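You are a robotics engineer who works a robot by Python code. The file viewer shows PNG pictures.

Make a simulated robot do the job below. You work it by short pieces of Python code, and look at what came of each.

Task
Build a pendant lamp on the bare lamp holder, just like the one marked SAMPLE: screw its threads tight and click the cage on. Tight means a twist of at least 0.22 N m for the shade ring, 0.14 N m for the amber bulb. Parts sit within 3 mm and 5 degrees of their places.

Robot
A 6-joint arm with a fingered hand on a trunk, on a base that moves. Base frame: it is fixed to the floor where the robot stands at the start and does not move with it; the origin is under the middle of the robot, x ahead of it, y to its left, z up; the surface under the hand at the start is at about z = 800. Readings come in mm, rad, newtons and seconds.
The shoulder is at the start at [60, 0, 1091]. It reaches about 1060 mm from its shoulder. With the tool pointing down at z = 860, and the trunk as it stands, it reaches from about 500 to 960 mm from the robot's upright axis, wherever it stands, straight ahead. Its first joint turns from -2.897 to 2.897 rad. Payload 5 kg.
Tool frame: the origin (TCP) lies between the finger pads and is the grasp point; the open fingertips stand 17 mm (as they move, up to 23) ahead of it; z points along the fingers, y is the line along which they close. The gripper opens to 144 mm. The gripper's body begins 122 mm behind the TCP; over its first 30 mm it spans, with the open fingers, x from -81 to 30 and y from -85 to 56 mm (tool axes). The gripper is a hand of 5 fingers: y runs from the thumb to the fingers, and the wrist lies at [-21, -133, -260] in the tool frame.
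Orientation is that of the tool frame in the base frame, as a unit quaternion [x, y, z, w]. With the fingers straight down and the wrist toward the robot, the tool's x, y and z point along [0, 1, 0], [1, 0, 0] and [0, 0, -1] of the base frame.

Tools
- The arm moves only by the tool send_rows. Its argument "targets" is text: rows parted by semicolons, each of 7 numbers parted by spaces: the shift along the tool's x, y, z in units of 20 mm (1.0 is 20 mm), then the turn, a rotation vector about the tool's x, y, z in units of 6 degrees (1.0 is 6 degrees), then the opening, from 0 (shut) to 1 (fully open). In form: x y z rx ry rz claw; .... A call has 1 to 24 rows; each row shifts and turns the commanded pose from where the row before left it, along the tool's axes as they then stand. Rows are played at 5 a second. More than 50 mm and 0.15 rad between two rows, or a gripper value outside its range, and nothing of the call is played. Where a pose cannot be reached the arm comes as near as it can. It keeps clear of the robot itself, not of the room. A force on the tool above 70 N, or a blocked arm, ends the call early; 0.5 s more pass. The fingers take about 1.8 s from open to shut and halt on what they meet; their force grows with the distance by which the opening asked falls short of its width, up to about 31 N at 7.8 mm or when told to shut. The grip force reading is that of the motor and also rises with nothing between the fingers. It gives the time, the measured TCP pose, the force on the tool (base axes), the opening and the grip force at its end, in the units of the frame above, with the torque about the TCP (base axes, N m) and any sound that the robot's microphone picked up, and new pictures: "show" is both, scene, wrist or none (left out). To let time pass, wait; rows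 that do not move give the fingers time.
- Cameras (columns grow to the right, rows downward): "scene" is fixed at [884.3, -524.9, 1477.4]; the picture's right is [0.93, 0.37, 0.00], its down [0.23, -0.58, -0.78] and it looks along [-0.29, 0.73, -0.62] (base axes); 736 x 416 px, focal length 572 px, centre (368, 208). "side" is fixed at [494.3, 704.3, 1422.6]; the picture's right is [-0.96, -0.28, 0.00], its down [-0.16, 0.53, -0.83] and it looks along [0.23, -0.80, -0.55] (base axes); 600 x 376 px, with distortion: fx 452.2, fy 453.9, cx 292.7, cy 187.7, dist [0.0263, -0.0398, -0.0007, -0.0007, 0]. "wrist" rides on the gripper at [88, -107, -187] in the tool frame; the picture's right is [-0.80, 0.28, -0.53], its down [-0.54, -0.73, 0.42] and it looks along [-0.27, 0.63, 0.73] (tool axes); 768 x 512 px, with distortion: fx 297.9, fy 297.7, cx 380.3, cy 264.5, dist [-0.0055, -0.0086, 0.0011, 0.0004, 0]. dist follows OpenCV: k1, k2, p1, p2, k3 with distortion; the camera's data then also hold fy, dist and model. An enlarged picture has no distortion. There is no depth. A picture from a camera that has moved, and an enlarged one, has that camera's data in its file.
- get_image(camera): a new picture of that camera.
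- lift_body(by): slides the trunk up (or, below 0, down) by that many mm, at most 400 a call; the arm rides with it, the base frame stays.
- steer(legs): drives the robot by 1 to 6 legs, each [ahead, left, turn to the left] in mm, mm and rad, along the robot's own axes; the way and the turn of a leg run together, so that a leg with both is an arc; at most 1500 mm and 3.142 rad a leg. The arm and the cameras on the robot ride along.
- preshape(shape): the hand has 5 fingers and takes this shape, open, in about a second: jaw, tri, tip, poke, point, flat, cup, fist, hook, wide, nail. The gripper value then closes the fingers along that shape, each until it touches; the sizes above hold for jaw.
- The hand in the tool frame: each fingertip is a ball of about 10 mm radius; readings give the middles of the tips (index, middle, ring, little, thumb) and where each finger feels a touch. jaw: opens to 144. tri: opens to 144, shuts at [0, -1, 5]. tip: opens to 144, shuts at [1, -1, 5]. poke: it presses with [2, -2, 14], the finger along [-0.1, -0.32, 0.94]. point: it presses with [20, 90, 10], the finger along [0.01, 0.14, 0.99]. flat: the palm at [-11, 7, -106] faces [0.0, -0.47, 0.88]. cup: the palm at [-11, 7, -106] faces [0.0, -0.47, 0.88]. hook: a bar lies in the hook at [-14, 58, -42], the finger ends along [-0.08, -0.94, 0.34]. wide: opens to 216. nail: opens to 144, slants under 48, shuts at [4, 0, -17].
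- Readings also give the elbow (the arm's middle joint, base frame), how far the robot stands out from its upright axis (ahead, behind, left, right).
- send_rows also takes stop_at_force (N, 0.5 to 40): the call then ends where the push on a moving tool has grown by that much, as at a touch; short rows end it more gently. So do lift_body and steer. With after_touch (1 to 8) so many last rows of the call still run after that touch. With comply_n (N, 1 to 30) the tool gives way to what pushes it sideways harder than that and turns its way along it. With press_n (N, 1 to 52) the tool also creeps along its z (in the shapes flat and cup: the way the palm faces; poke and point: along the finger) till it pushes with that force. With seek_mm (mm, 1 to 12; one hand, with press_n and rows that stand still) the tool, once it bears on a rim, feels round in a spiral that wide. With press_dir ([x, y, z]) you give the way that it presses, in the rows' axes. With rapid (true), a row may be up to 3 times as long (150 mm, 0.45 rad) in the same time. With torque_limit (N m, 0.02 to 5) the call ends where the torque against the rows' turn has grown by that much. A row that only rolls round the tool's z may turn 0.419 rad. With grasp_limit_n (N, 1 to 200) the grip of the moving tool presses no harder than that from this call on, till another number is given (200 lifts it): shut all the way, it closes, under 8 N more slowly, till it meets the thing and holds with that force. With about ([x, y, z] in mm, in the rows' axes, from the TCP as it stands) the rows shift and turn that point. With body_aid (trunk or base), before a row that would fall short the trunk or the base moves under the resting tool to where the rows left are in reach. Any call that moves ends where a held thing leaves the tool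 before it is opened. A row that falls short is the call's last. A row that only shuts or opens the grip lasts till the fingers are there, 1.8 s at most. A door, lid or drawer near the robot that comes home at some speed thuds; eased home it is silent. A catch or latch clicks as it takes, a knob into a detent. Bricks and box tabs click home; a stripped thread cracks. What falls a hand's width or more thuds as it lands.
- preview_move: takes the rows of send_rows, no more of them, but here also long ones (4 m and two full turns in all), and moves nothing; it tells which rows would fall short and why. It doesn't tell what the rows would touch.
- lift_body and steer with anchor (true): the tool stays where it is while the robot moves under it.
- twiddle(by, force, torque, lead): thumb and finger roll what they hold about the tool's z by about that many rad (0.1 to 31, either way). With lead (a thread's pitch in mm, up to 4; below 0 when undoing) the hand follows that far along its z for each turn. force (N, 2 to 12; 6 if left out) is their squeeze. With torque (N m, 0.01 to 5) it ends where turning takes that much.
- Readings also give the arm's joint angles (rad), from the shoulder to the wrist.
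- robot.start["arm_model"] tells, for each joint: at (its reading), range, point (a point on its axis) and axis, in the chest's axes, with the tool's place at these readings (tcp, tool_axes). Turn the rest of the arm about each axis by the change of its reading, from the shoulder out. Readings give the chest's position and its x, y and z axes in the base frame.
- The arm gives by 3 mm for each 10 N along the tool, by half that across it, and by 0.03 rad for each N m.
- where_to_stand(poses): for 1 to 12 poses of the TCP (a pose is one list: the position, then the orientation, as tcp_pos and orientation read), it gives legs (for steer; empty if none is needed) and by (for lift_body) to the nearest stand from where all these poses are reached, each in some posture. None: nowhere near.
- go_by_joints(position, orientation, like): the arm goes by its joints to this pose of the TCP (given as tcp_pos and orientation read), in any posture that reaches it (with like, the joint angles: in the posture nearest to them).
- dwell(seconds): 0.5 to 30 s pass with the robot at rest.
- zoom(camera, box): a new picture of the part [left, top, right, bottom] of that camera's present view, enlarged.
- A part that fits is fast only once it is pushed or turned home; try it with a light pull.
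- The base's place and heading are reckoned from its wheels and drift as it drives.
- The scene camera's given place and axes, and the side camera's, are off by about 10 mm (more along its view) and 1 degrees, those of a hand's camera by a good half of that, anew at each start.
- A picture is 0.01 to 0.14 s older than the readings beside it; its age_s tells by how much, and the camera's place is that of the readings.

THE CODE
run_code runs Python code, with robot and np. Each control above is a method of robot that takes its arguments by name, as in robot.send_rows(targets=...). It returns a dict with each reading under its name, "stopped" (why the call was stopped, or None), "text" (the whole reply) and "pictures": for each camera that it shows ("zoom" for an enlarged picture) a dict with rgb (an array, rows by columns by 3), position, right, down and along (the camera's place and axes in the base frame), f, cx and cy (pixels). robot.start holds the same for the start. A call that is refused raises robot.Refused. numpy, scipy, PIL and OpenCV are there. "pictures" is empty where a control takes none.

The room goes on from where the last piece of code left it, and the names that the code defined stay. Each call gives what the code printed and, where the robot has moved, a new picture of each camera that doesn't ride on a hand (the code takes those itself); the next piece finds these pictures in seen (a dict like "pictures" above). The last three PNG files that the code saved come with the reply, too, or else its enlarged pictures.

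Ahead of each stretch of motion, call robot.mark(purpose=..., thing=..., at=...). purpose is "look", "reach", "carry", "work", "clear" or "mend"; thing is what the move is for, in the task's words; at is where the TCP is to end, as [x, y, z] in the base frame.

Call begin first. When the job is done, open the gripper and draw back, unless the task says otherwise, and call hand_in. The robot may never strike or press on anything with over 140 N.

Request:
begin()

```text
The code runs in /workdir/runs/start0.
clock: 0.0
tcp_pos: [541.9, 76.4, 1128.9]
orientation: [0.708, 0.706, 0.0, 0.0]
ft_force: [-0.3, -0.8, -0.9]
torque: [0.03, -0.02, -0.06]
width: 143.5
gripper_force: 0.1
shape: jaw
fingertips: [[9.3, 81.4, 4.3], [-16.7, 82.0, 5.4], [-38.8, 83.4, 0.0], [-60.7, 79.8, -25.3], [-0.1, -82.2, 3.0]]
joint angles: [-0.157, -0.271, 0.0, 2.066, -0.36, 0.827, 0.019]
elbow: [2.9, -6.3, 1442.3]
trunk travel left (down, up): [-500.0, 90.0]
robot x, y, heading: [1.9, 0.8, -0.001]
stands out: [649.0, 319.0, 319.0, 319.0]
chest position: [0.8, 1.7, 1091.1]
chest axes: [[1.0, 0.0, -0.0004], [0.0, 1.0, -0.0005], [0.0004, 0.0005, 1.0]]
at 0 s; pictures: scene, side
```

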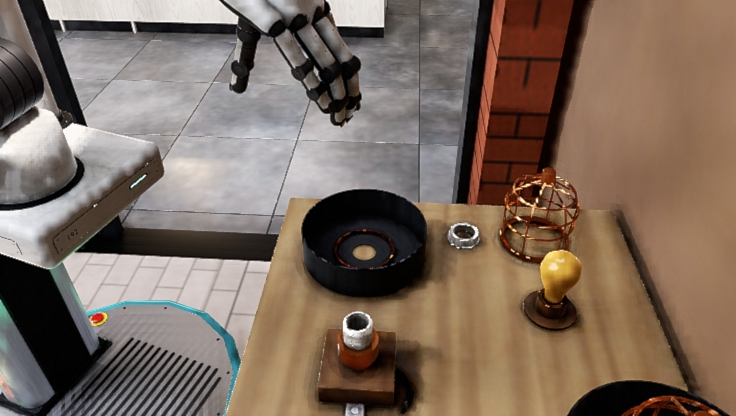

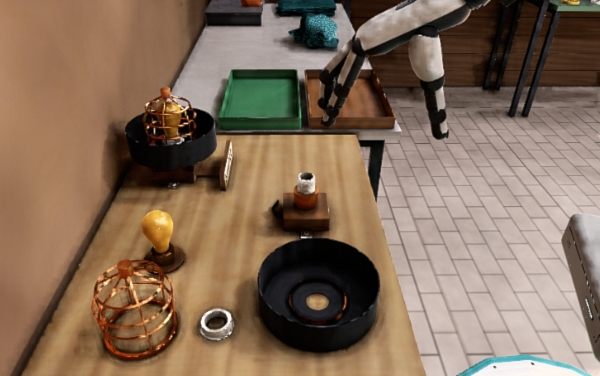

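```python
import os, json
from PIL import Image
print(os.getcwd())
s=robot.start
for k,v in s.items():
    if k!='pictures': print(k, v)
for c,p in s['pictures'].items():
    print(c,{k:(v if k!='rgb' else v.shape) for k,v in p.items()})
def save(p,name,scale=1):
    im=Image.fromarray(np.asarray(p['rgb']).astype(np.uint8))
    if scale!=1: im=im.resize((int(im.width*scale),int(im.height*scale)),Image.LANCZOS)
    im.save(name)
r=robot.get_image(camera='wrist')
print(r['text'])
w0=r['pictures']['wrist']
print({k:(v if k!='rgb' else v.shape) for k,v in w0.items()})
save(w0,'w0.png',1.5)
z=robot.zoom(camera='side',box=[115,75,245,205])['pictures']['zoom']; save(z,'z1.png'); print({k:(v if k!='rgb' else v.shape) for k,v in z.items()})
z=robot.zoom(camera='scene',box=[290,170,450,310])['pictures']['zoom']; save(z,'z2.png')
```

```text
/workdir/runs/start0
stopped None
text clock: 0.0
tcp_pos: [541.9, 76.4, 1128.9]
orientation: [0.708, 0.706, 0.0, 0.0]
ft_force: [-0.3, -0.8, -0.9]
torque: [0.03, -0.02, -0.06]
width: 143.5
gripper_force: 0.1
shape: jaw
fingertips: [[9.3, 81.4, 4.3], [-16.7, 82.0, 5.4], [-38.8, 83.4, 0.0], [-60.7, 79.8, -25.3], [-0.1, -82.2, 3.0]]
joint angles: [-0.157, -0.271, 0.0, 2.066, -0.36, 0.827, 0.019]
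elbow: [2.9, -6.3, 1442.3]
trunk travel left (down, up): [-500.0, 90.0]
robot x, y, heading: [1.9, 0.8, -0.001]
stands out: [649.0, 319.0, 319.0, 319.0]
chest position: [0.8, 1.7, 1091.1]
chest axes: [[1.0, 0.0, -0.0004], [0.0, 1.0, -0.0005], [0.0004, 0.0005, 1.0]]
clock 0.0
tcp_pos [541.9, 76.4, 1128.9]
orientation [0.708, 0.706, 0.0, 0.0]
ft_force [-0.3, -0.8, -0.9]
torque [0.03, -0.02, -0.06]
width 143.5
gripper_force 0.1
shape jaw
fingertips [[9.3, 81.4, 4.3], [-16.7, 82.0, 5.4], [-38.8, 83.4, 0.0], [-60.7, 79.8, -25.3], [-0.1, -82.2, 3.0]]
joint angles [-0.157, -0.271, 0.0, 2.066, -0.36, 0.827, 0.019]
elbow [2.9, -6.3, 1442.3]
trunk travel left (down, up) [-500.0, 90.0]
robot x, y, heading [1.9, 0.8, -0.001]
stands out [649.0, 319.0, 319.0, 319.0]
chest position [0.8, 1.7, 1091.1]
chest axes [[1.0, 0.0, -0.0004], [0.0, 1.0, -0.0005], [0.0004, 0.0005, 1.0]]
arm_model {'at': [-0.15673, -0.26983, 0.0, 2.06647, -0.36024, 0.82641, 0.01955], 'range': [[-2.86234, 2.86234], [-1.46608, 2.05949], [0.0, 0.0], [0.03491, 2.56563], [-2.86234, 2.86234], [-2.86234, 2.86234], [-3.00197, 3.00197]], 'point': [[59.6, -0.5, -171.4], [59.5, -0.6, 0.3], [31.6, -5.1, 102.5], [3.5, -9.6, 351.6], [138.6, 11.7, 360.4], [407.1, 54.2, 298.1], [449.3, 54.3, 242.2]], 'axis': [[0.0004, 0.0005, -1.0], [-0.1561, 0.9877, 0.0005], [0.0, 0.0, 0.0], [-0.1561, 0.9877, 0.0005], [0.9628, 0.1523, -0.2234], [0.2876, 0.8661, -0.4089], [0.6022, 0.0006, -0.7984]], 'slides': [False, False, False, False, False, False, False], 'tcp': [540.6, 75.7, 38.0], 'tool_axes': [[0.0, 1.0, 0.0007], [1.0, 0.0, 0.0004], [0.0004, 0.0007, -1.0]]}
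scene {'position': array([ 884.3, -524.9, 1477.4]), 'right': array([0.9305, 0.3663, 0.    ]), 'down': array([ 0.2287, -0.581 , -0.7811]), 'along': array([-0.2861,  0.7268, -0.6244]), 'f': 571.5, 'cx': 368.0, 'cy': 208.0, 'age_s': 0.1, 'rgb': (416, 736, 3)}
wrist {'position': array([ 433.8,  164. , 1314.6]), 'right': array([ 0.2847, -0.7968,  0.533 ]), 'down': array([-0.7256, -0.5425, -0.4234]), 'along': array([ 0.6264, -0.2662, -0.7326]), 'f': 297.9, 'cx': 380.3, 'cy': 264.5, 'fy': 297.7, 'dist': array([-0.0055, -0.0086,  0.0011,  0.0004,  0.    ]), 'model': 'radial', 'age_s': 0.102, 'rgb': (512, 768, 3)}
side {'position': array([ 494.3,  704.3, 1422.6]), 'right': array([-0.9597, -0.281 ,  0.    ]), 'down': array([-0.1559,  0.5323, -0.8321]), 'along': array([ 0.2338, -0.7985, -0.5547]), 'f': 452.2, 'cx': 292.7, 'cy': 187.7, 'fy': 453.9, 'dist': array([ 0.0263, -0.0398, -0.0007, -0.0007,  0.    ]), 'model': 'radial', 'age_s': 0.102, 'rgb': (376, 600, 3)}
taken
{'position': array([ 433.8,  164. , 1314.6]), 'right': array([ 0.2847, -0.7968,  0.533 ]), 'down': array([-0.7256, -0.5425, -0.4234]), 'along': array([ 0.6264, -0.2662, -0.7326]), 'f': 297.9, 'cx': 380.3, 'cy': 264.5, 'fy': 297.7, 'dist': array([-0.0055, -0.0086,  0.0011,  0.0004,  0.    ]), 'model': 'radial', 'age_s': 0.102, 'rgb': (512, 768, 3)}
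{'position': array([ 494.3,  704.3, 1422.6]), 'right': array([-0.9597, -0.281 ,  0.    ]), 'down': array([-0.1559,  0.5323, -0.8321]), 'along': array([ 0.2338, -0.7985, -0.5547]), 'f': 1317.7, 'cx': 627.1, 'cy': 326.4, 'age_s': 0.102, 'rgb': (377, 600, 3)}
at 0 s; pictures: w0.png, z1.png, z2.png
```

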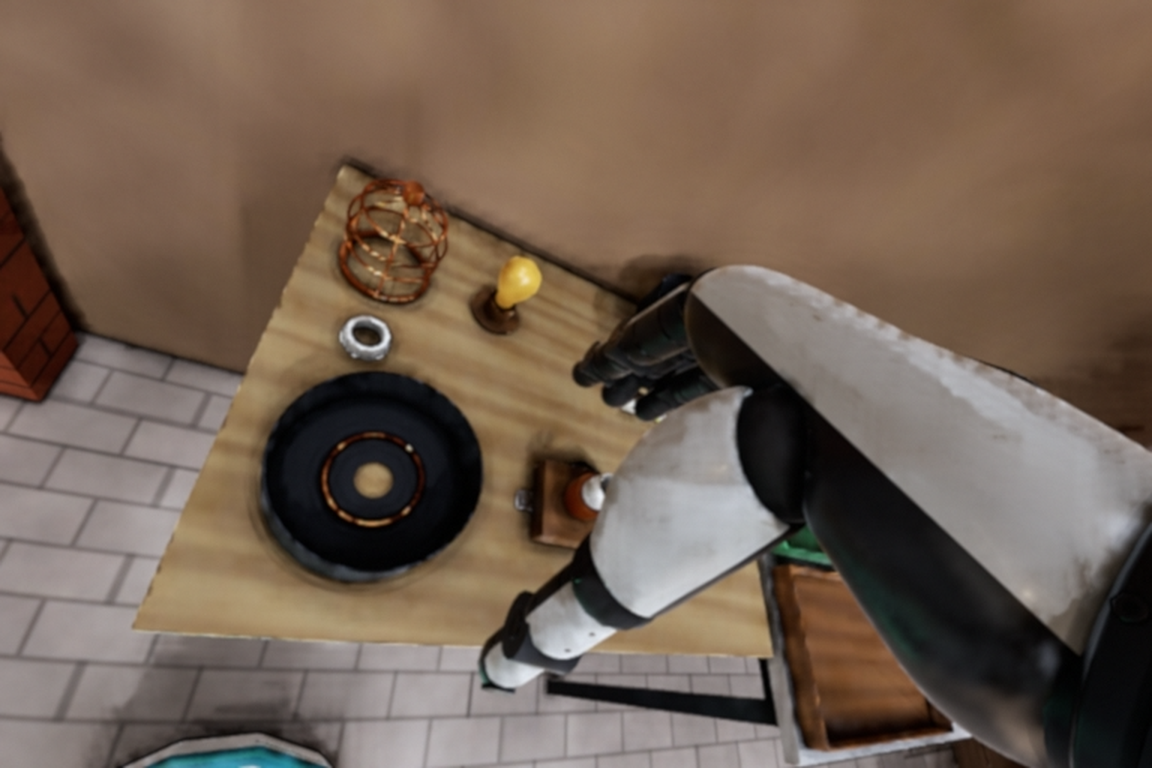

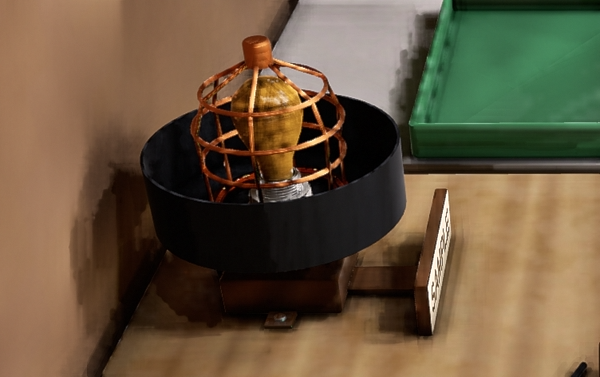

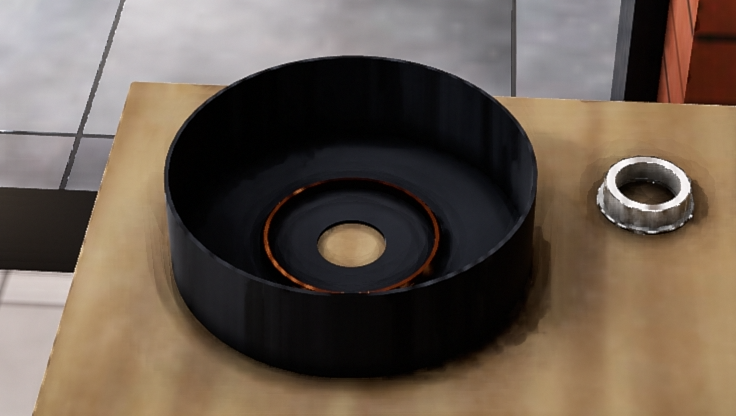

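```python
Z={}
def zoom(cam,box,name,scale=1.5):
    z=robot.zoom(camera=cam,box=box)['pictures']['zoom']; save(z,name+'.png',scale); Z[name]=z
    print(name,z['rgb'].shape,z['f'],z['cx'],z['cy'])
    return z
zoom('scene',[300,300,420,416],'sc_holder',2)
zoom('scene',[480,160,610,270],'sc_cage',2)
zoom('scene',[490,240,612,335],'sc_bulb',2)
```

```text
sc_holder (416, 736, 3) 2049.4 396.7 -329.9
sc_cage (416, 736, 3) 2161.2 -301.4 181.5
sc_bulb (416, 736, 3) 2502.5 -433.3 -140.1
at 0 s; pictures: sc_holder.png, sc_cage.png, sc_bulb.png
```

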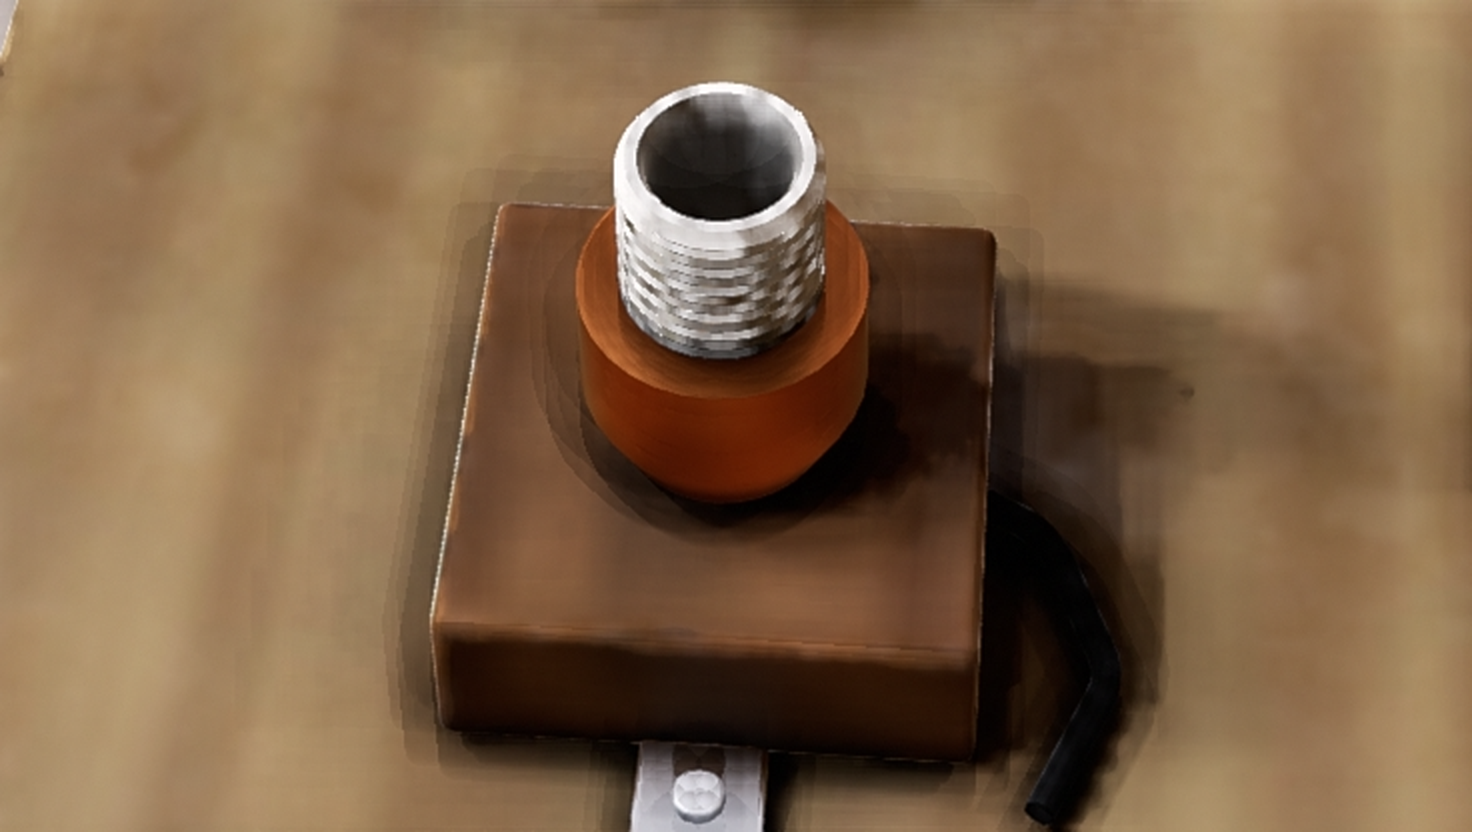

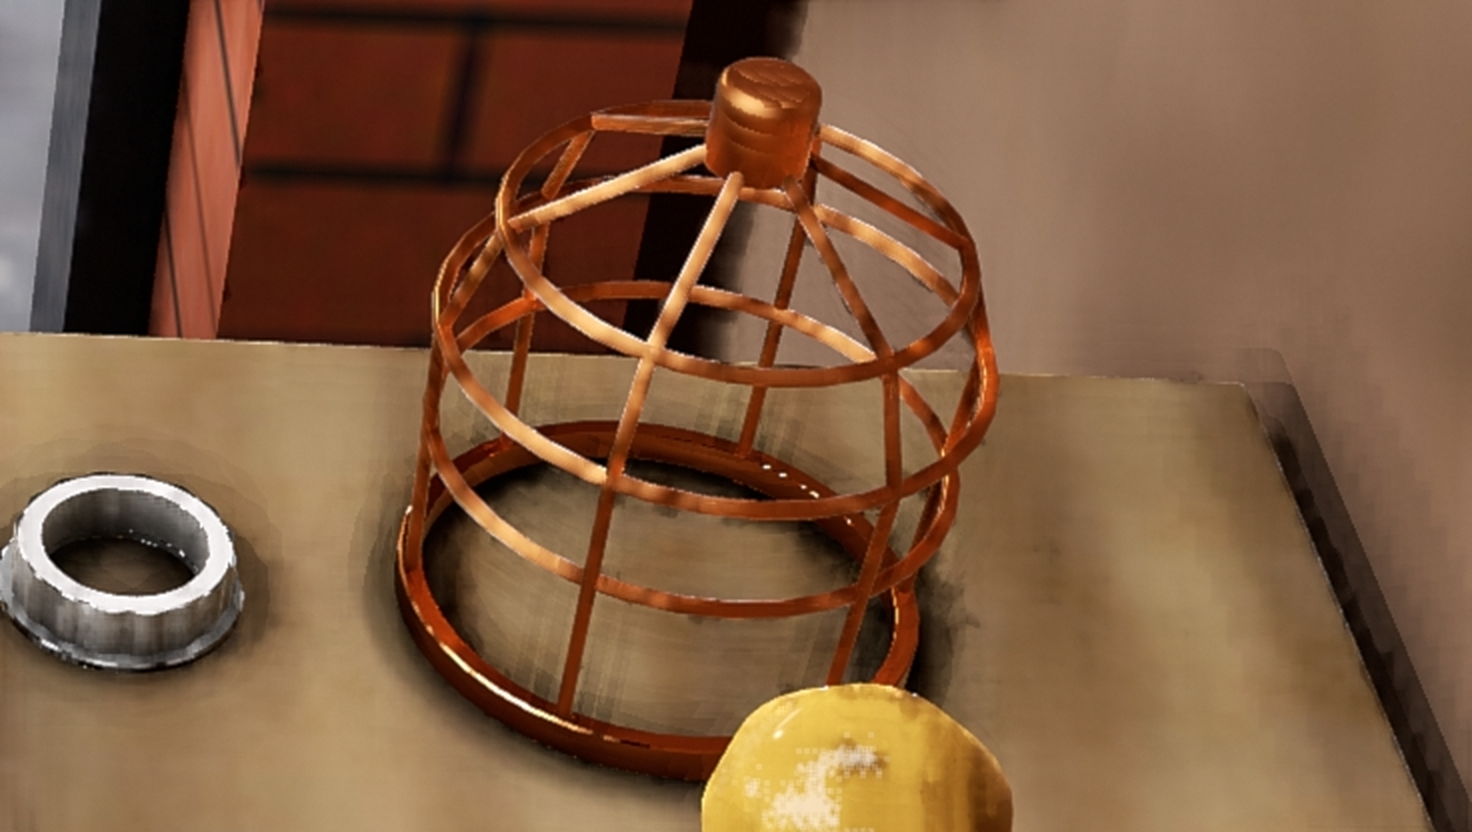

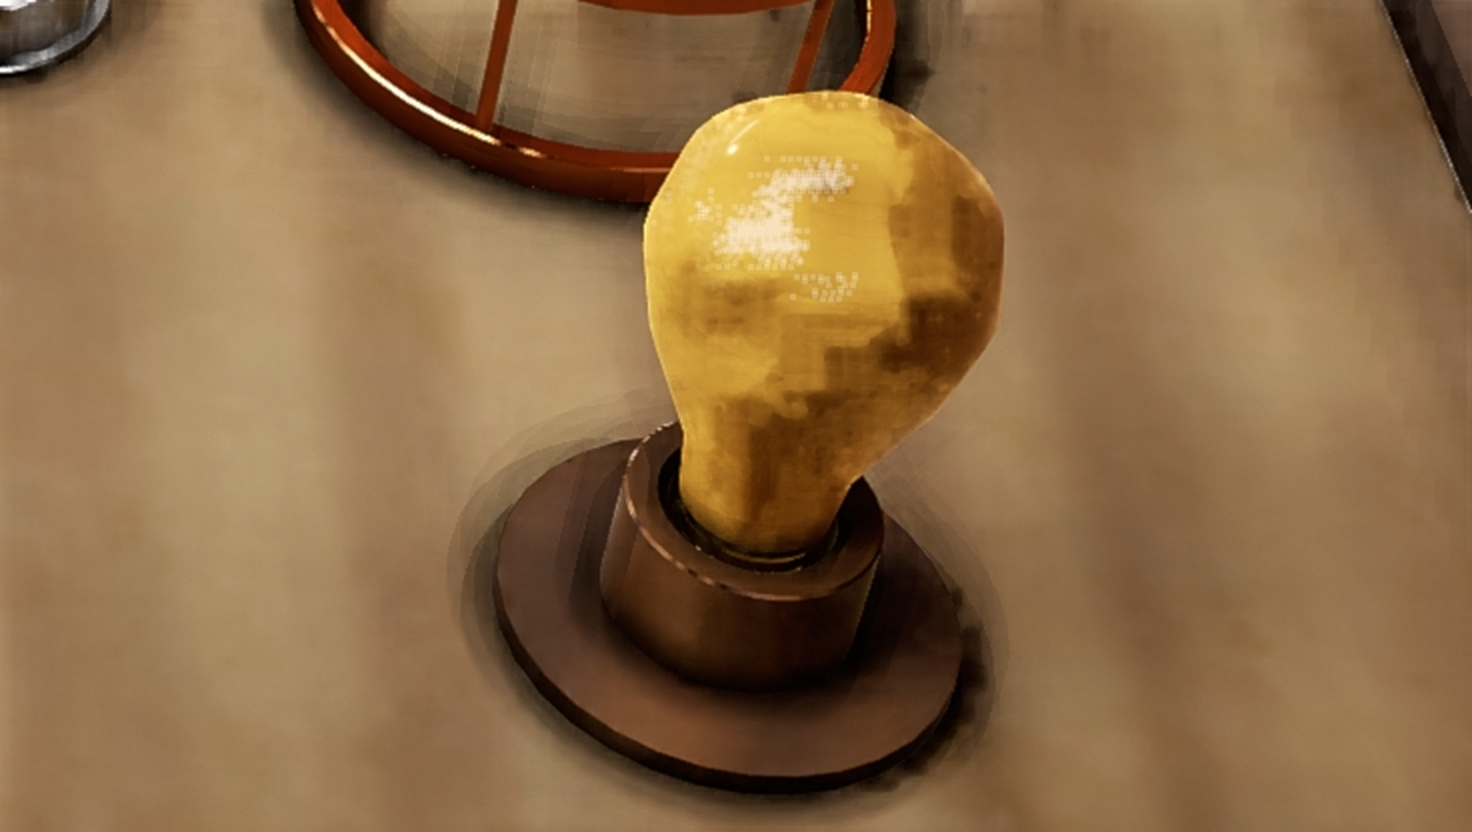

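```python
zoom('side',[255,165,355,245],'sd_holder',2)
zoom('side',[80,250,250,370],'sd_cage',2)
zoom('side',[250,230,390,360],'sd_shade',2)
```

```text
sd_holder (377, 600, 3) 2137.1 241.7 106.9
sd_cage (377, 600, 3) 1427.7 701.1 -195.3
sd_shade (377, 600, 3) 1318.5 220.4 -123.0
at 0 s; pictures: sd_holder.png, sd_cage.png, sd_shade.png
```

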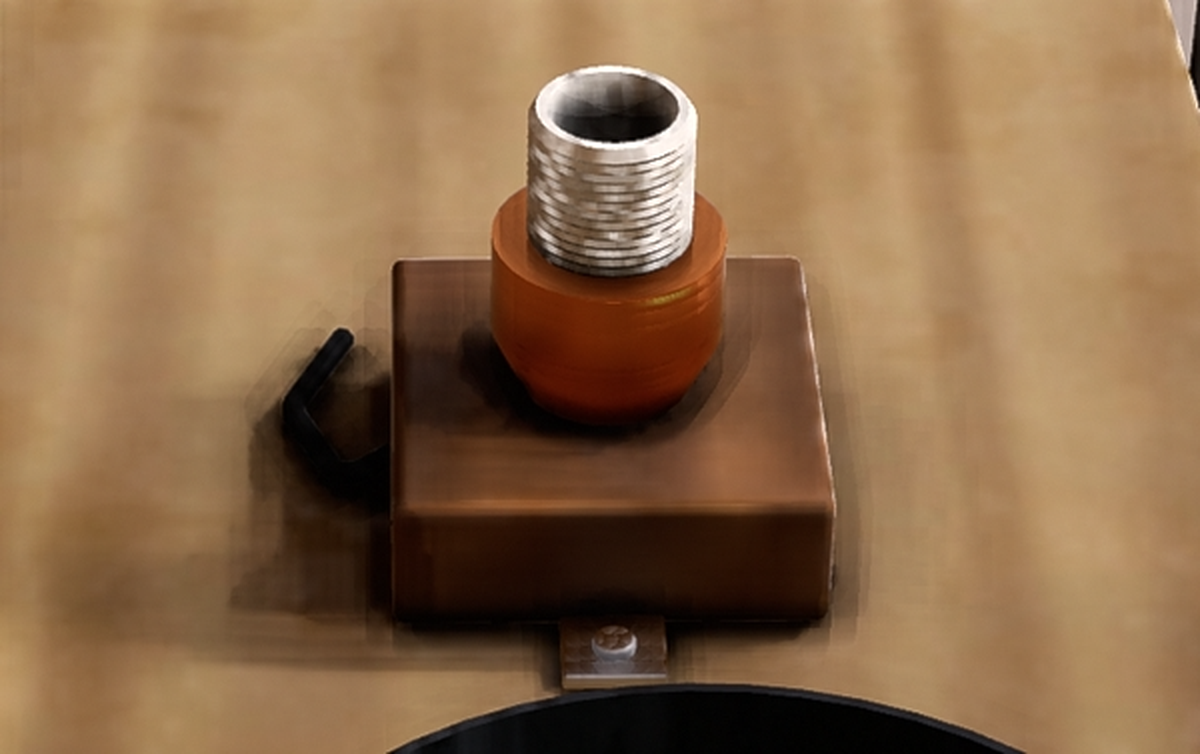

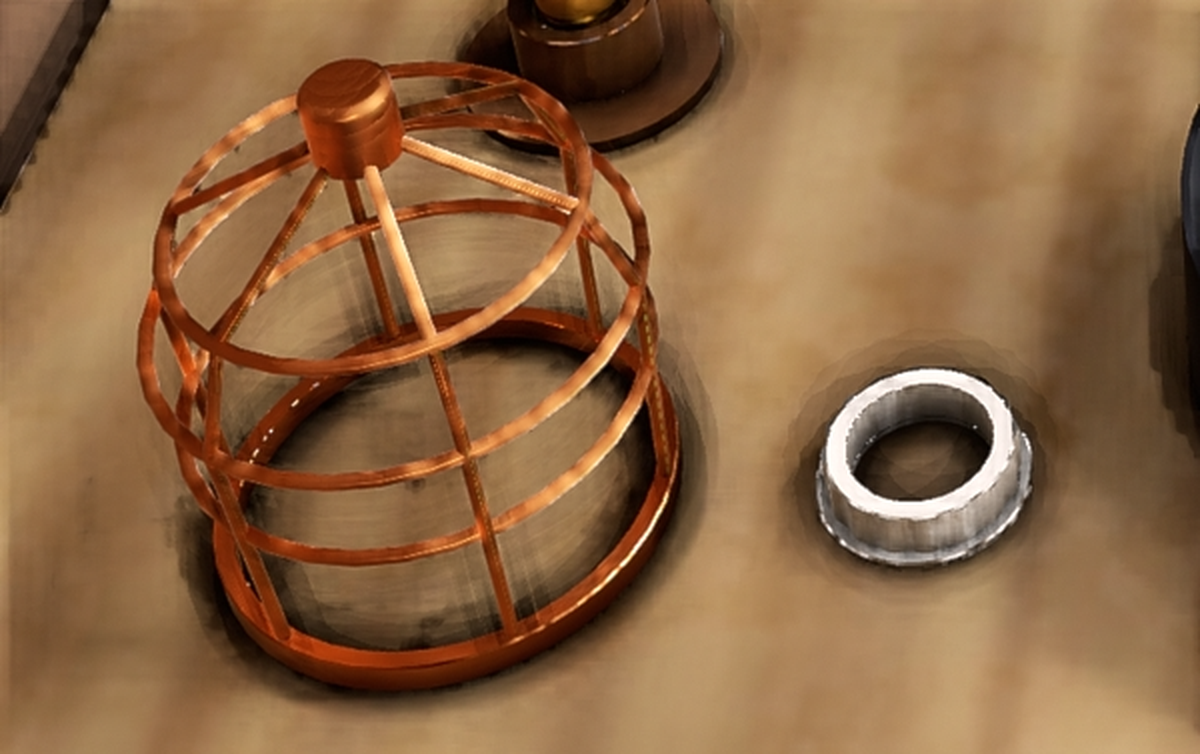

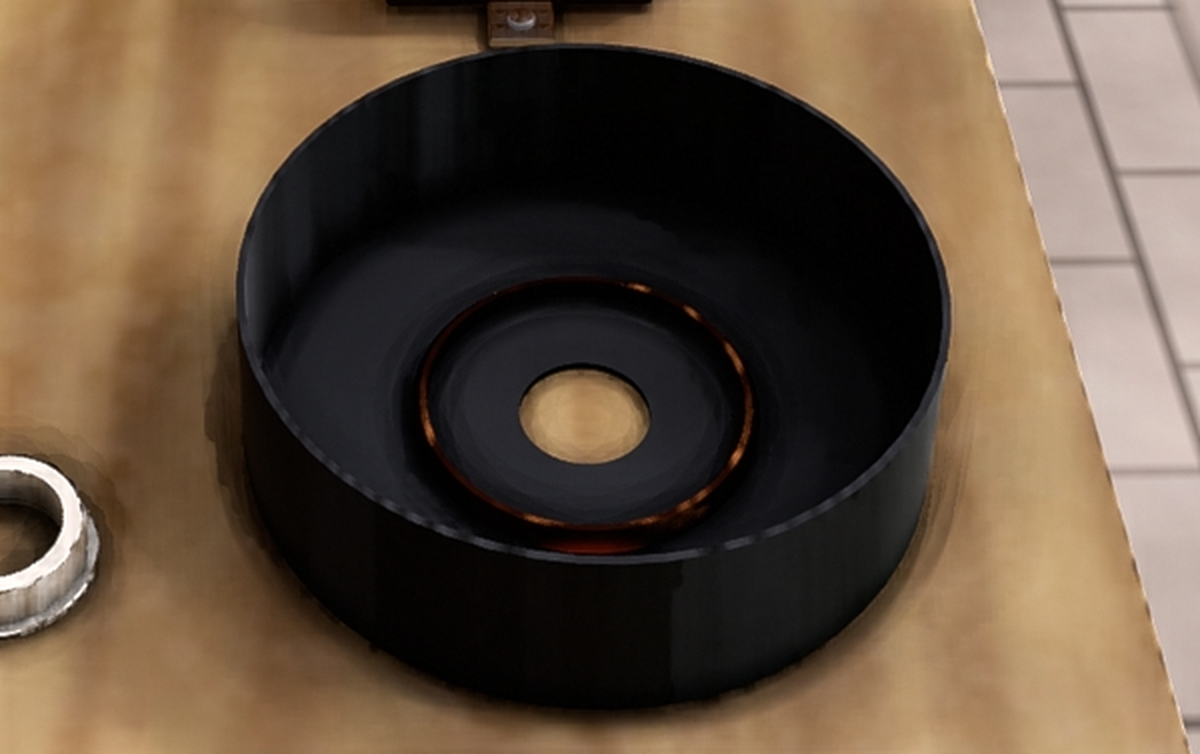

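```python
zoom('side',[135,80,205,165],'sd_sample',2)
zoom('scene',[570,340,736,416],'sc_sample',2)
zoom('side',[125,200,205,280],'sd_bulb',2)
```

```text
sd_sample (377, 600, 3) 2016.3 845.2 476.7
sc_sample (416, 736, 3) 2533.8 -895.6 -506.2
sd_bulb (377, 600, 3) 2141.5 902.8 -58.2
at 0 s; pictures: sd_sample.png, sc_sample.png, sd_bulb.png
```

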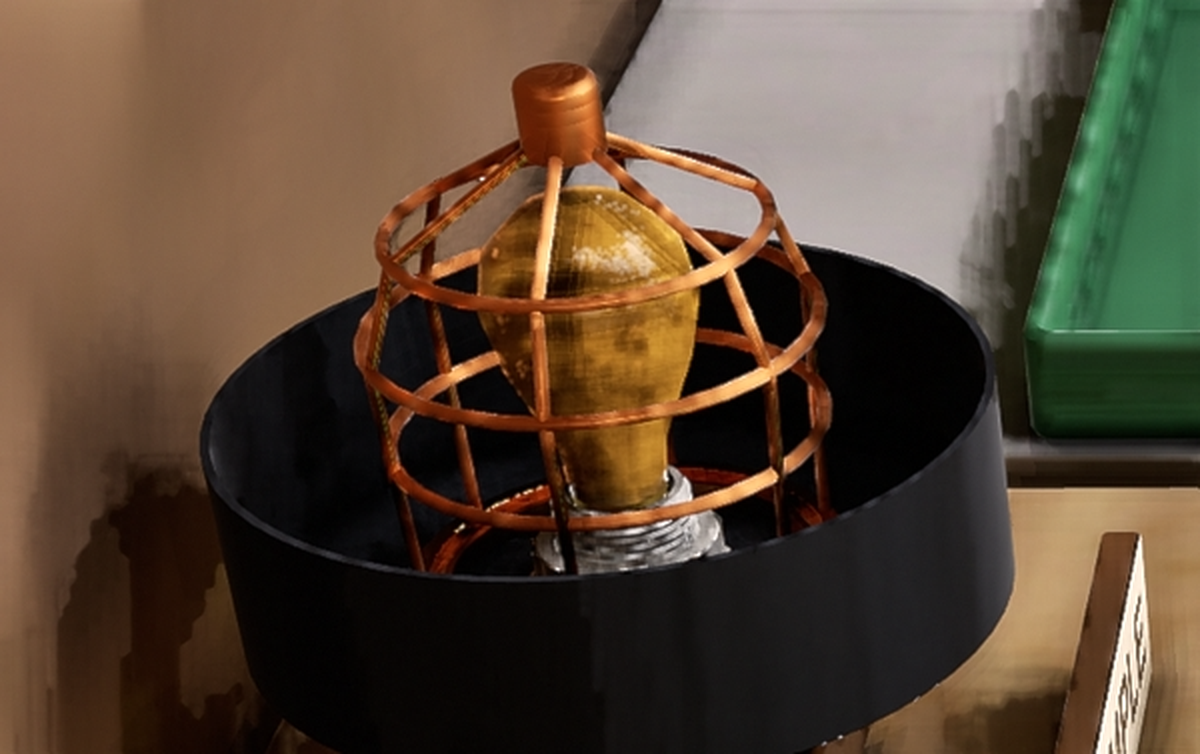

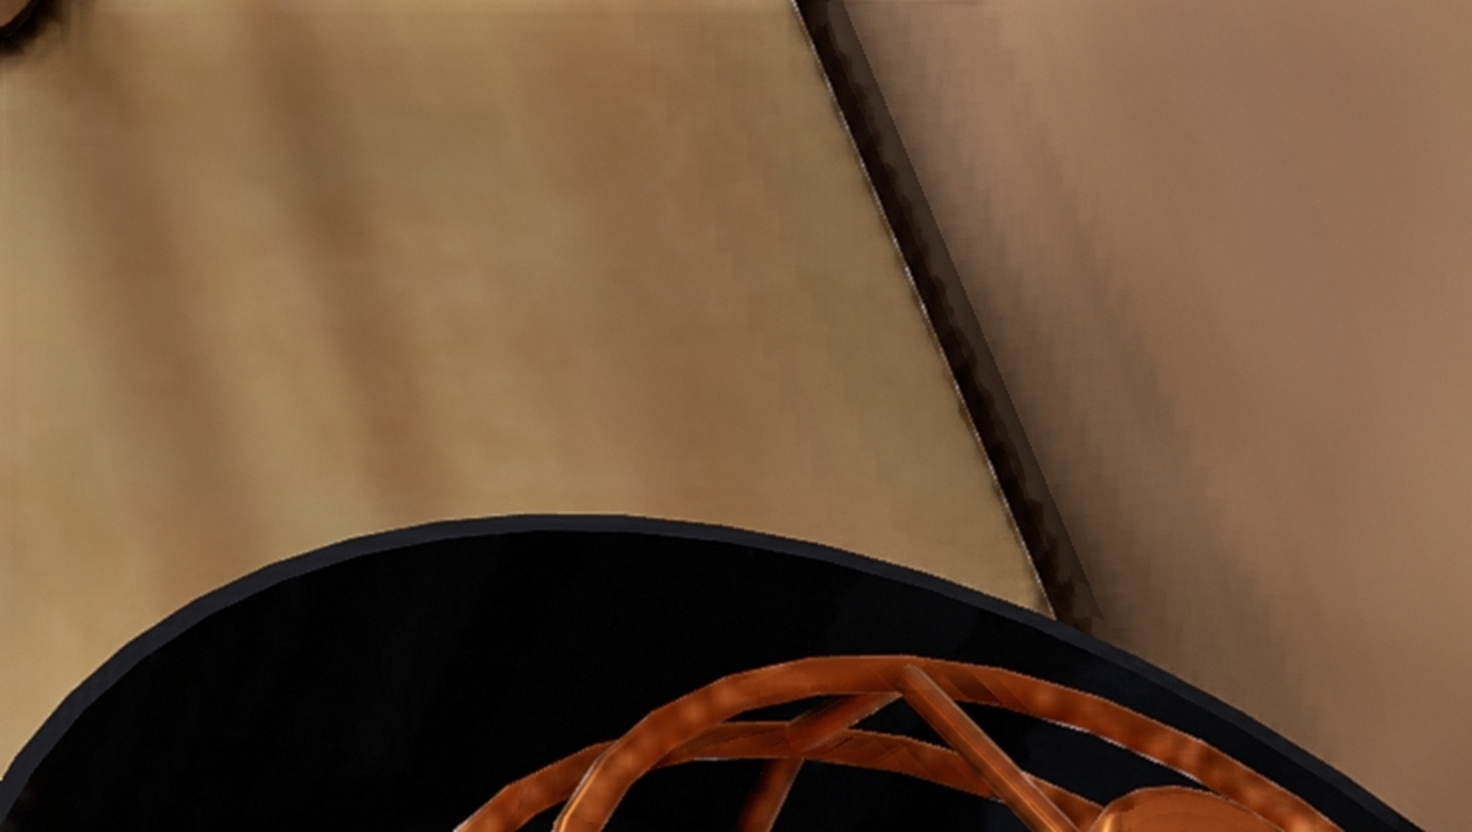

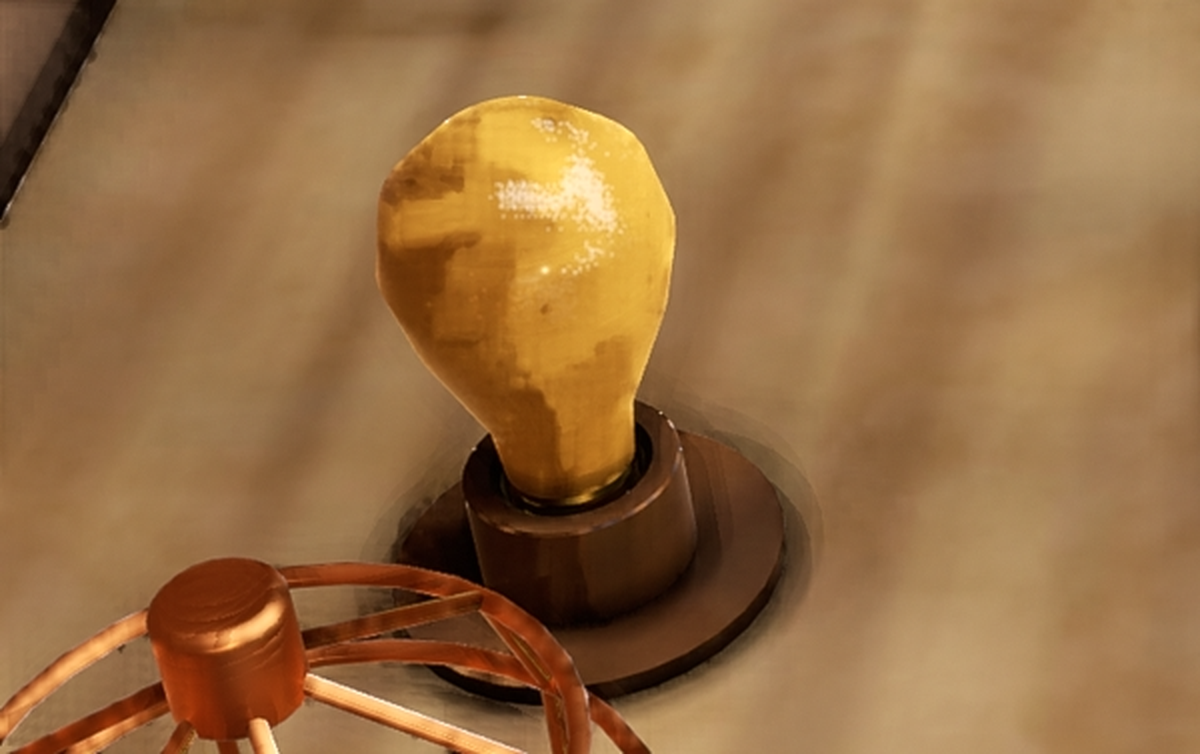

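```python
zoom('wrist',[160,235,340,400],'w_shade',1.5)
zoom('wrist',[210,110,380,250],'w_cage',1.5)
zoom('wrist',[330,280,430,380],'w_holder',1.5)
```

```text
w_shade (512, 768, 3) 916.0 787.9 91.9
w_cage (512, 768, 3) 1077.5 695.0 564.5
w_holder (512, 768, 3) 1523.6 385.6 -79.2
at 0 s; pictures: w_shade.png, w_cage.png, w_holder.png
```

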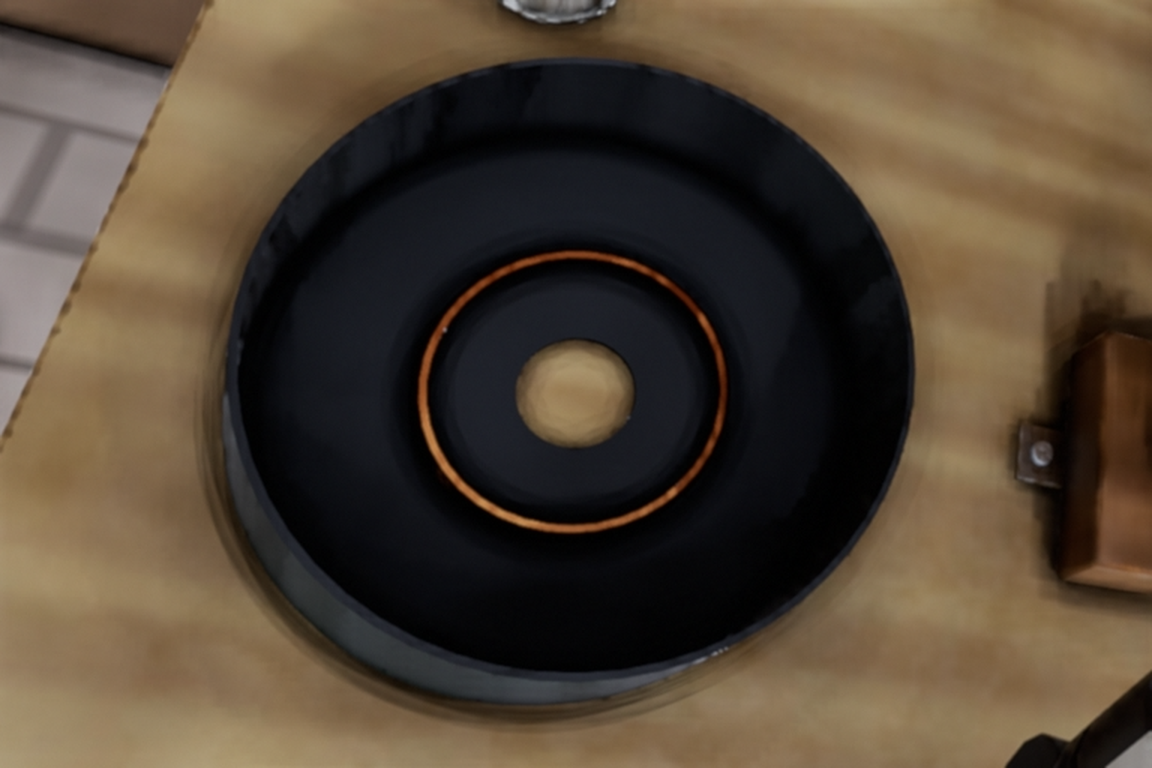

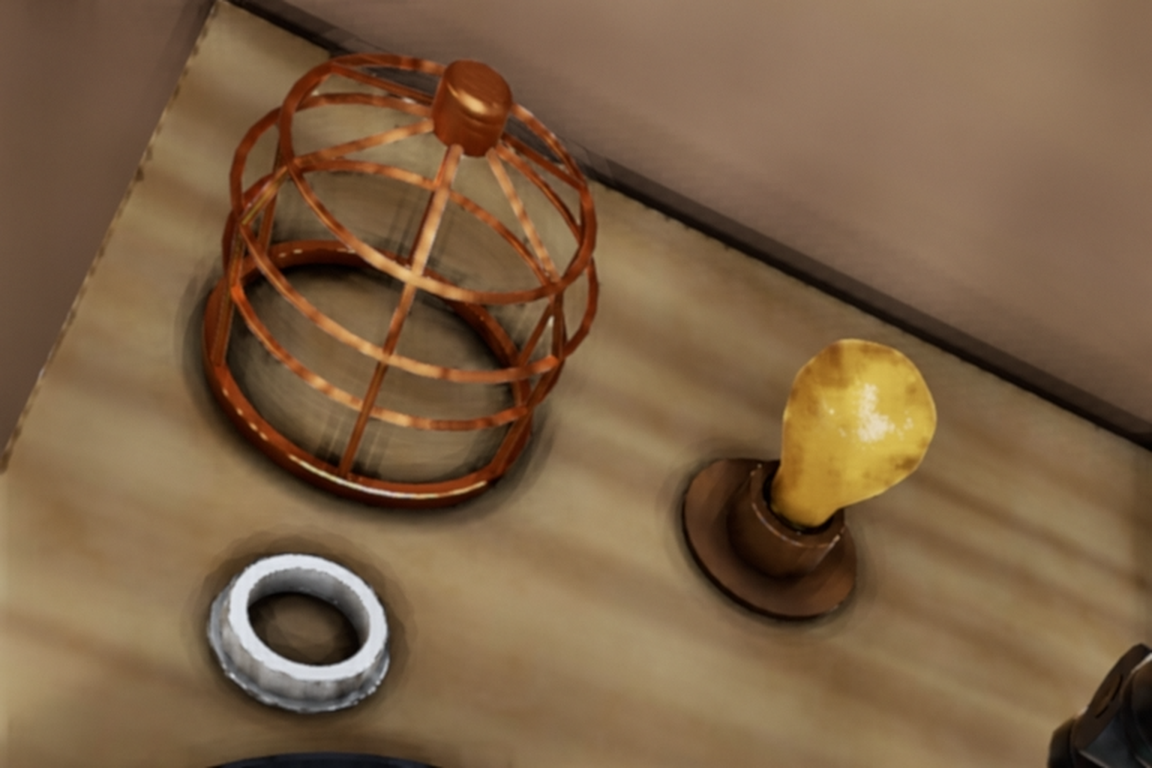

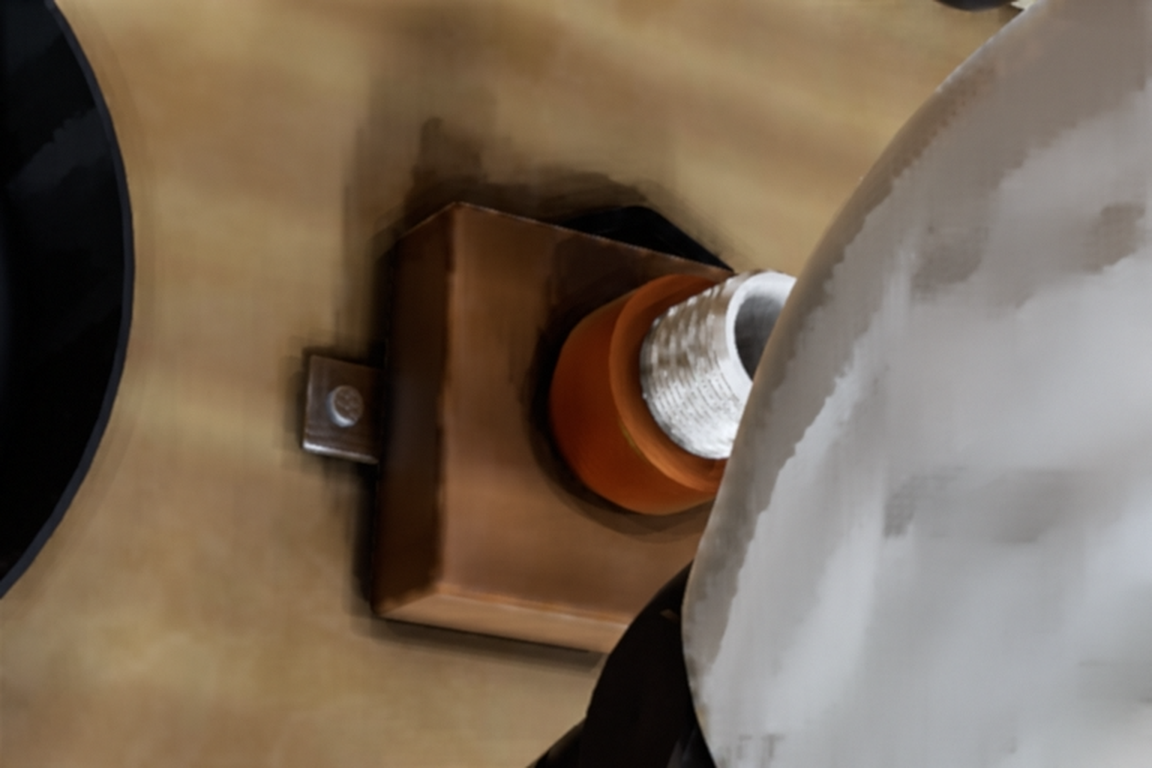

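```python
import cv2
from scipy.spatial.transform import Rotation as Rot
from scipy.optimize import least_squares
np.set_printoptions(precision=2,suppress=True,linewidth=160)
Z['z2']=z
def camR(p): 
    R=np.array([p['right'],p['down'],p['along']],float).T
    u,_,vt=np.linalg.svd(R); return u@vt
def ray(p,uv):
    if 'dist' in p and p['dist'] is not None:
        K=np.array([[p['f'],0,p['cx']],[0,p.get('fy',p['f']),p['cy']],[0,0,1]])
        n=cv2.undistortPoints(np.array([[uv]],float),K,np.array(p['dist']))[0,0]
    else: n=np.array([(uv[0]-p['cx'])/p['f'],(uv[1]-p['cy'])/p['f']])
    d=camR(p)@np.array([n[0],n[1],1]); return np.array(p['position'],float),d/np.linalg.norm(d)
def tri(obs):
    A=np.zeros((3,3));b=np.zeros(3);rs=[]
    for p,uv in obs:
        o,d=ray(p,uv);M=np.eye(3)-np.outer(d,d);A+=M;b+=M@o;rs.append((o,M))
    X=np.linalg.solve(A,b)
    return X,[np.linalg.norm(M@(X-o)) for o,M in rs]
def O(n,u,v,s): return (Z[n],(u/s,v/s))
pts={'holder':[O('sc_holder',719.5,157,2),O('sd_holder',614,107.5,2)],
'hole':[O('z2',352,244.5,1),O('sd_shade',585,414,2),O('w_shade',575,393,1.5)],
'ring':[O('sc_cage',125,542,2),O('sd_cage',920,442,2),O('w_cage',308,616,1.5)],
'knob':[O('sc_cage',770,85,2),O('sd_cage',345,90,2),O('w_cage',477,90,1.5)],
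'bulb':[O('sc_bulb',824,255,2),O('sd_bulb',526,240,2),O('w_cage',860,415,1.5)],
'screw':[O('sd_holder',614,637,2),O('w_holder',346,404,1.5)],
}
for k,o in pts.items():
    X,e=tri(o);print(k,X,np.array(e))
    if len(o)==3:
        for i,j in[(0,1),(0,2),(1,2)]: print('   ',i,j,tri([o[i],o[j]])[0])
zoom('scene',[215,0,375,135],'sc_hand',2)
zoom('side',[305,20,465,150],'sd_hand',2)
zoom('wrist',[300,200,500,480],'w_hand',1.5)
```

```text
holder [695.73 -84.58 908.82] [1.04 1.04]
hole [612.09 152.15 799.44] [3.11 3.41 4.79]
    0 1 [611.76 148.19 798.79]
    0 2 [613.15 154.91 794.65]
    1 2 [609.52 156.9  809.5 ]
ring [761.93 253.45 813.69] [3.85 3.48 5.42]
    0 1 [762.63 248.58 812.75]
    0 2 [763.67 258.07 807.81]
    1 2 [756.95 257.02 823.68]
knob [877.87 295.24 946.47] [3.58 4.15 5.12]
    0 1 [879.7  289.73 946.42]
    0 2 [880.23 300.68 941.08]
    1 2 [871.58 297.71 953.39]
bulb [927.51 137.6  888.42] [4.46 5.07 6.78]
    0 1 [928.29 130.83 888.76]
    0 2 [930.71 142.33 882.15]
    1 2 [917.41 144.45 899.81]
screw [673.6   -8.25 821.49] [0.92 0.92]
sc_hand (416, 736, 3) 1761.0 592.9 640.9
sd_hand (377, 600, 3) 1319.4 31.3 485.6
w_hand (512, 768, 3) 541.9 347.9 117.7
at 0 s; pictures: sc_hand.png, sd_hand.png, w_hand.png
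```

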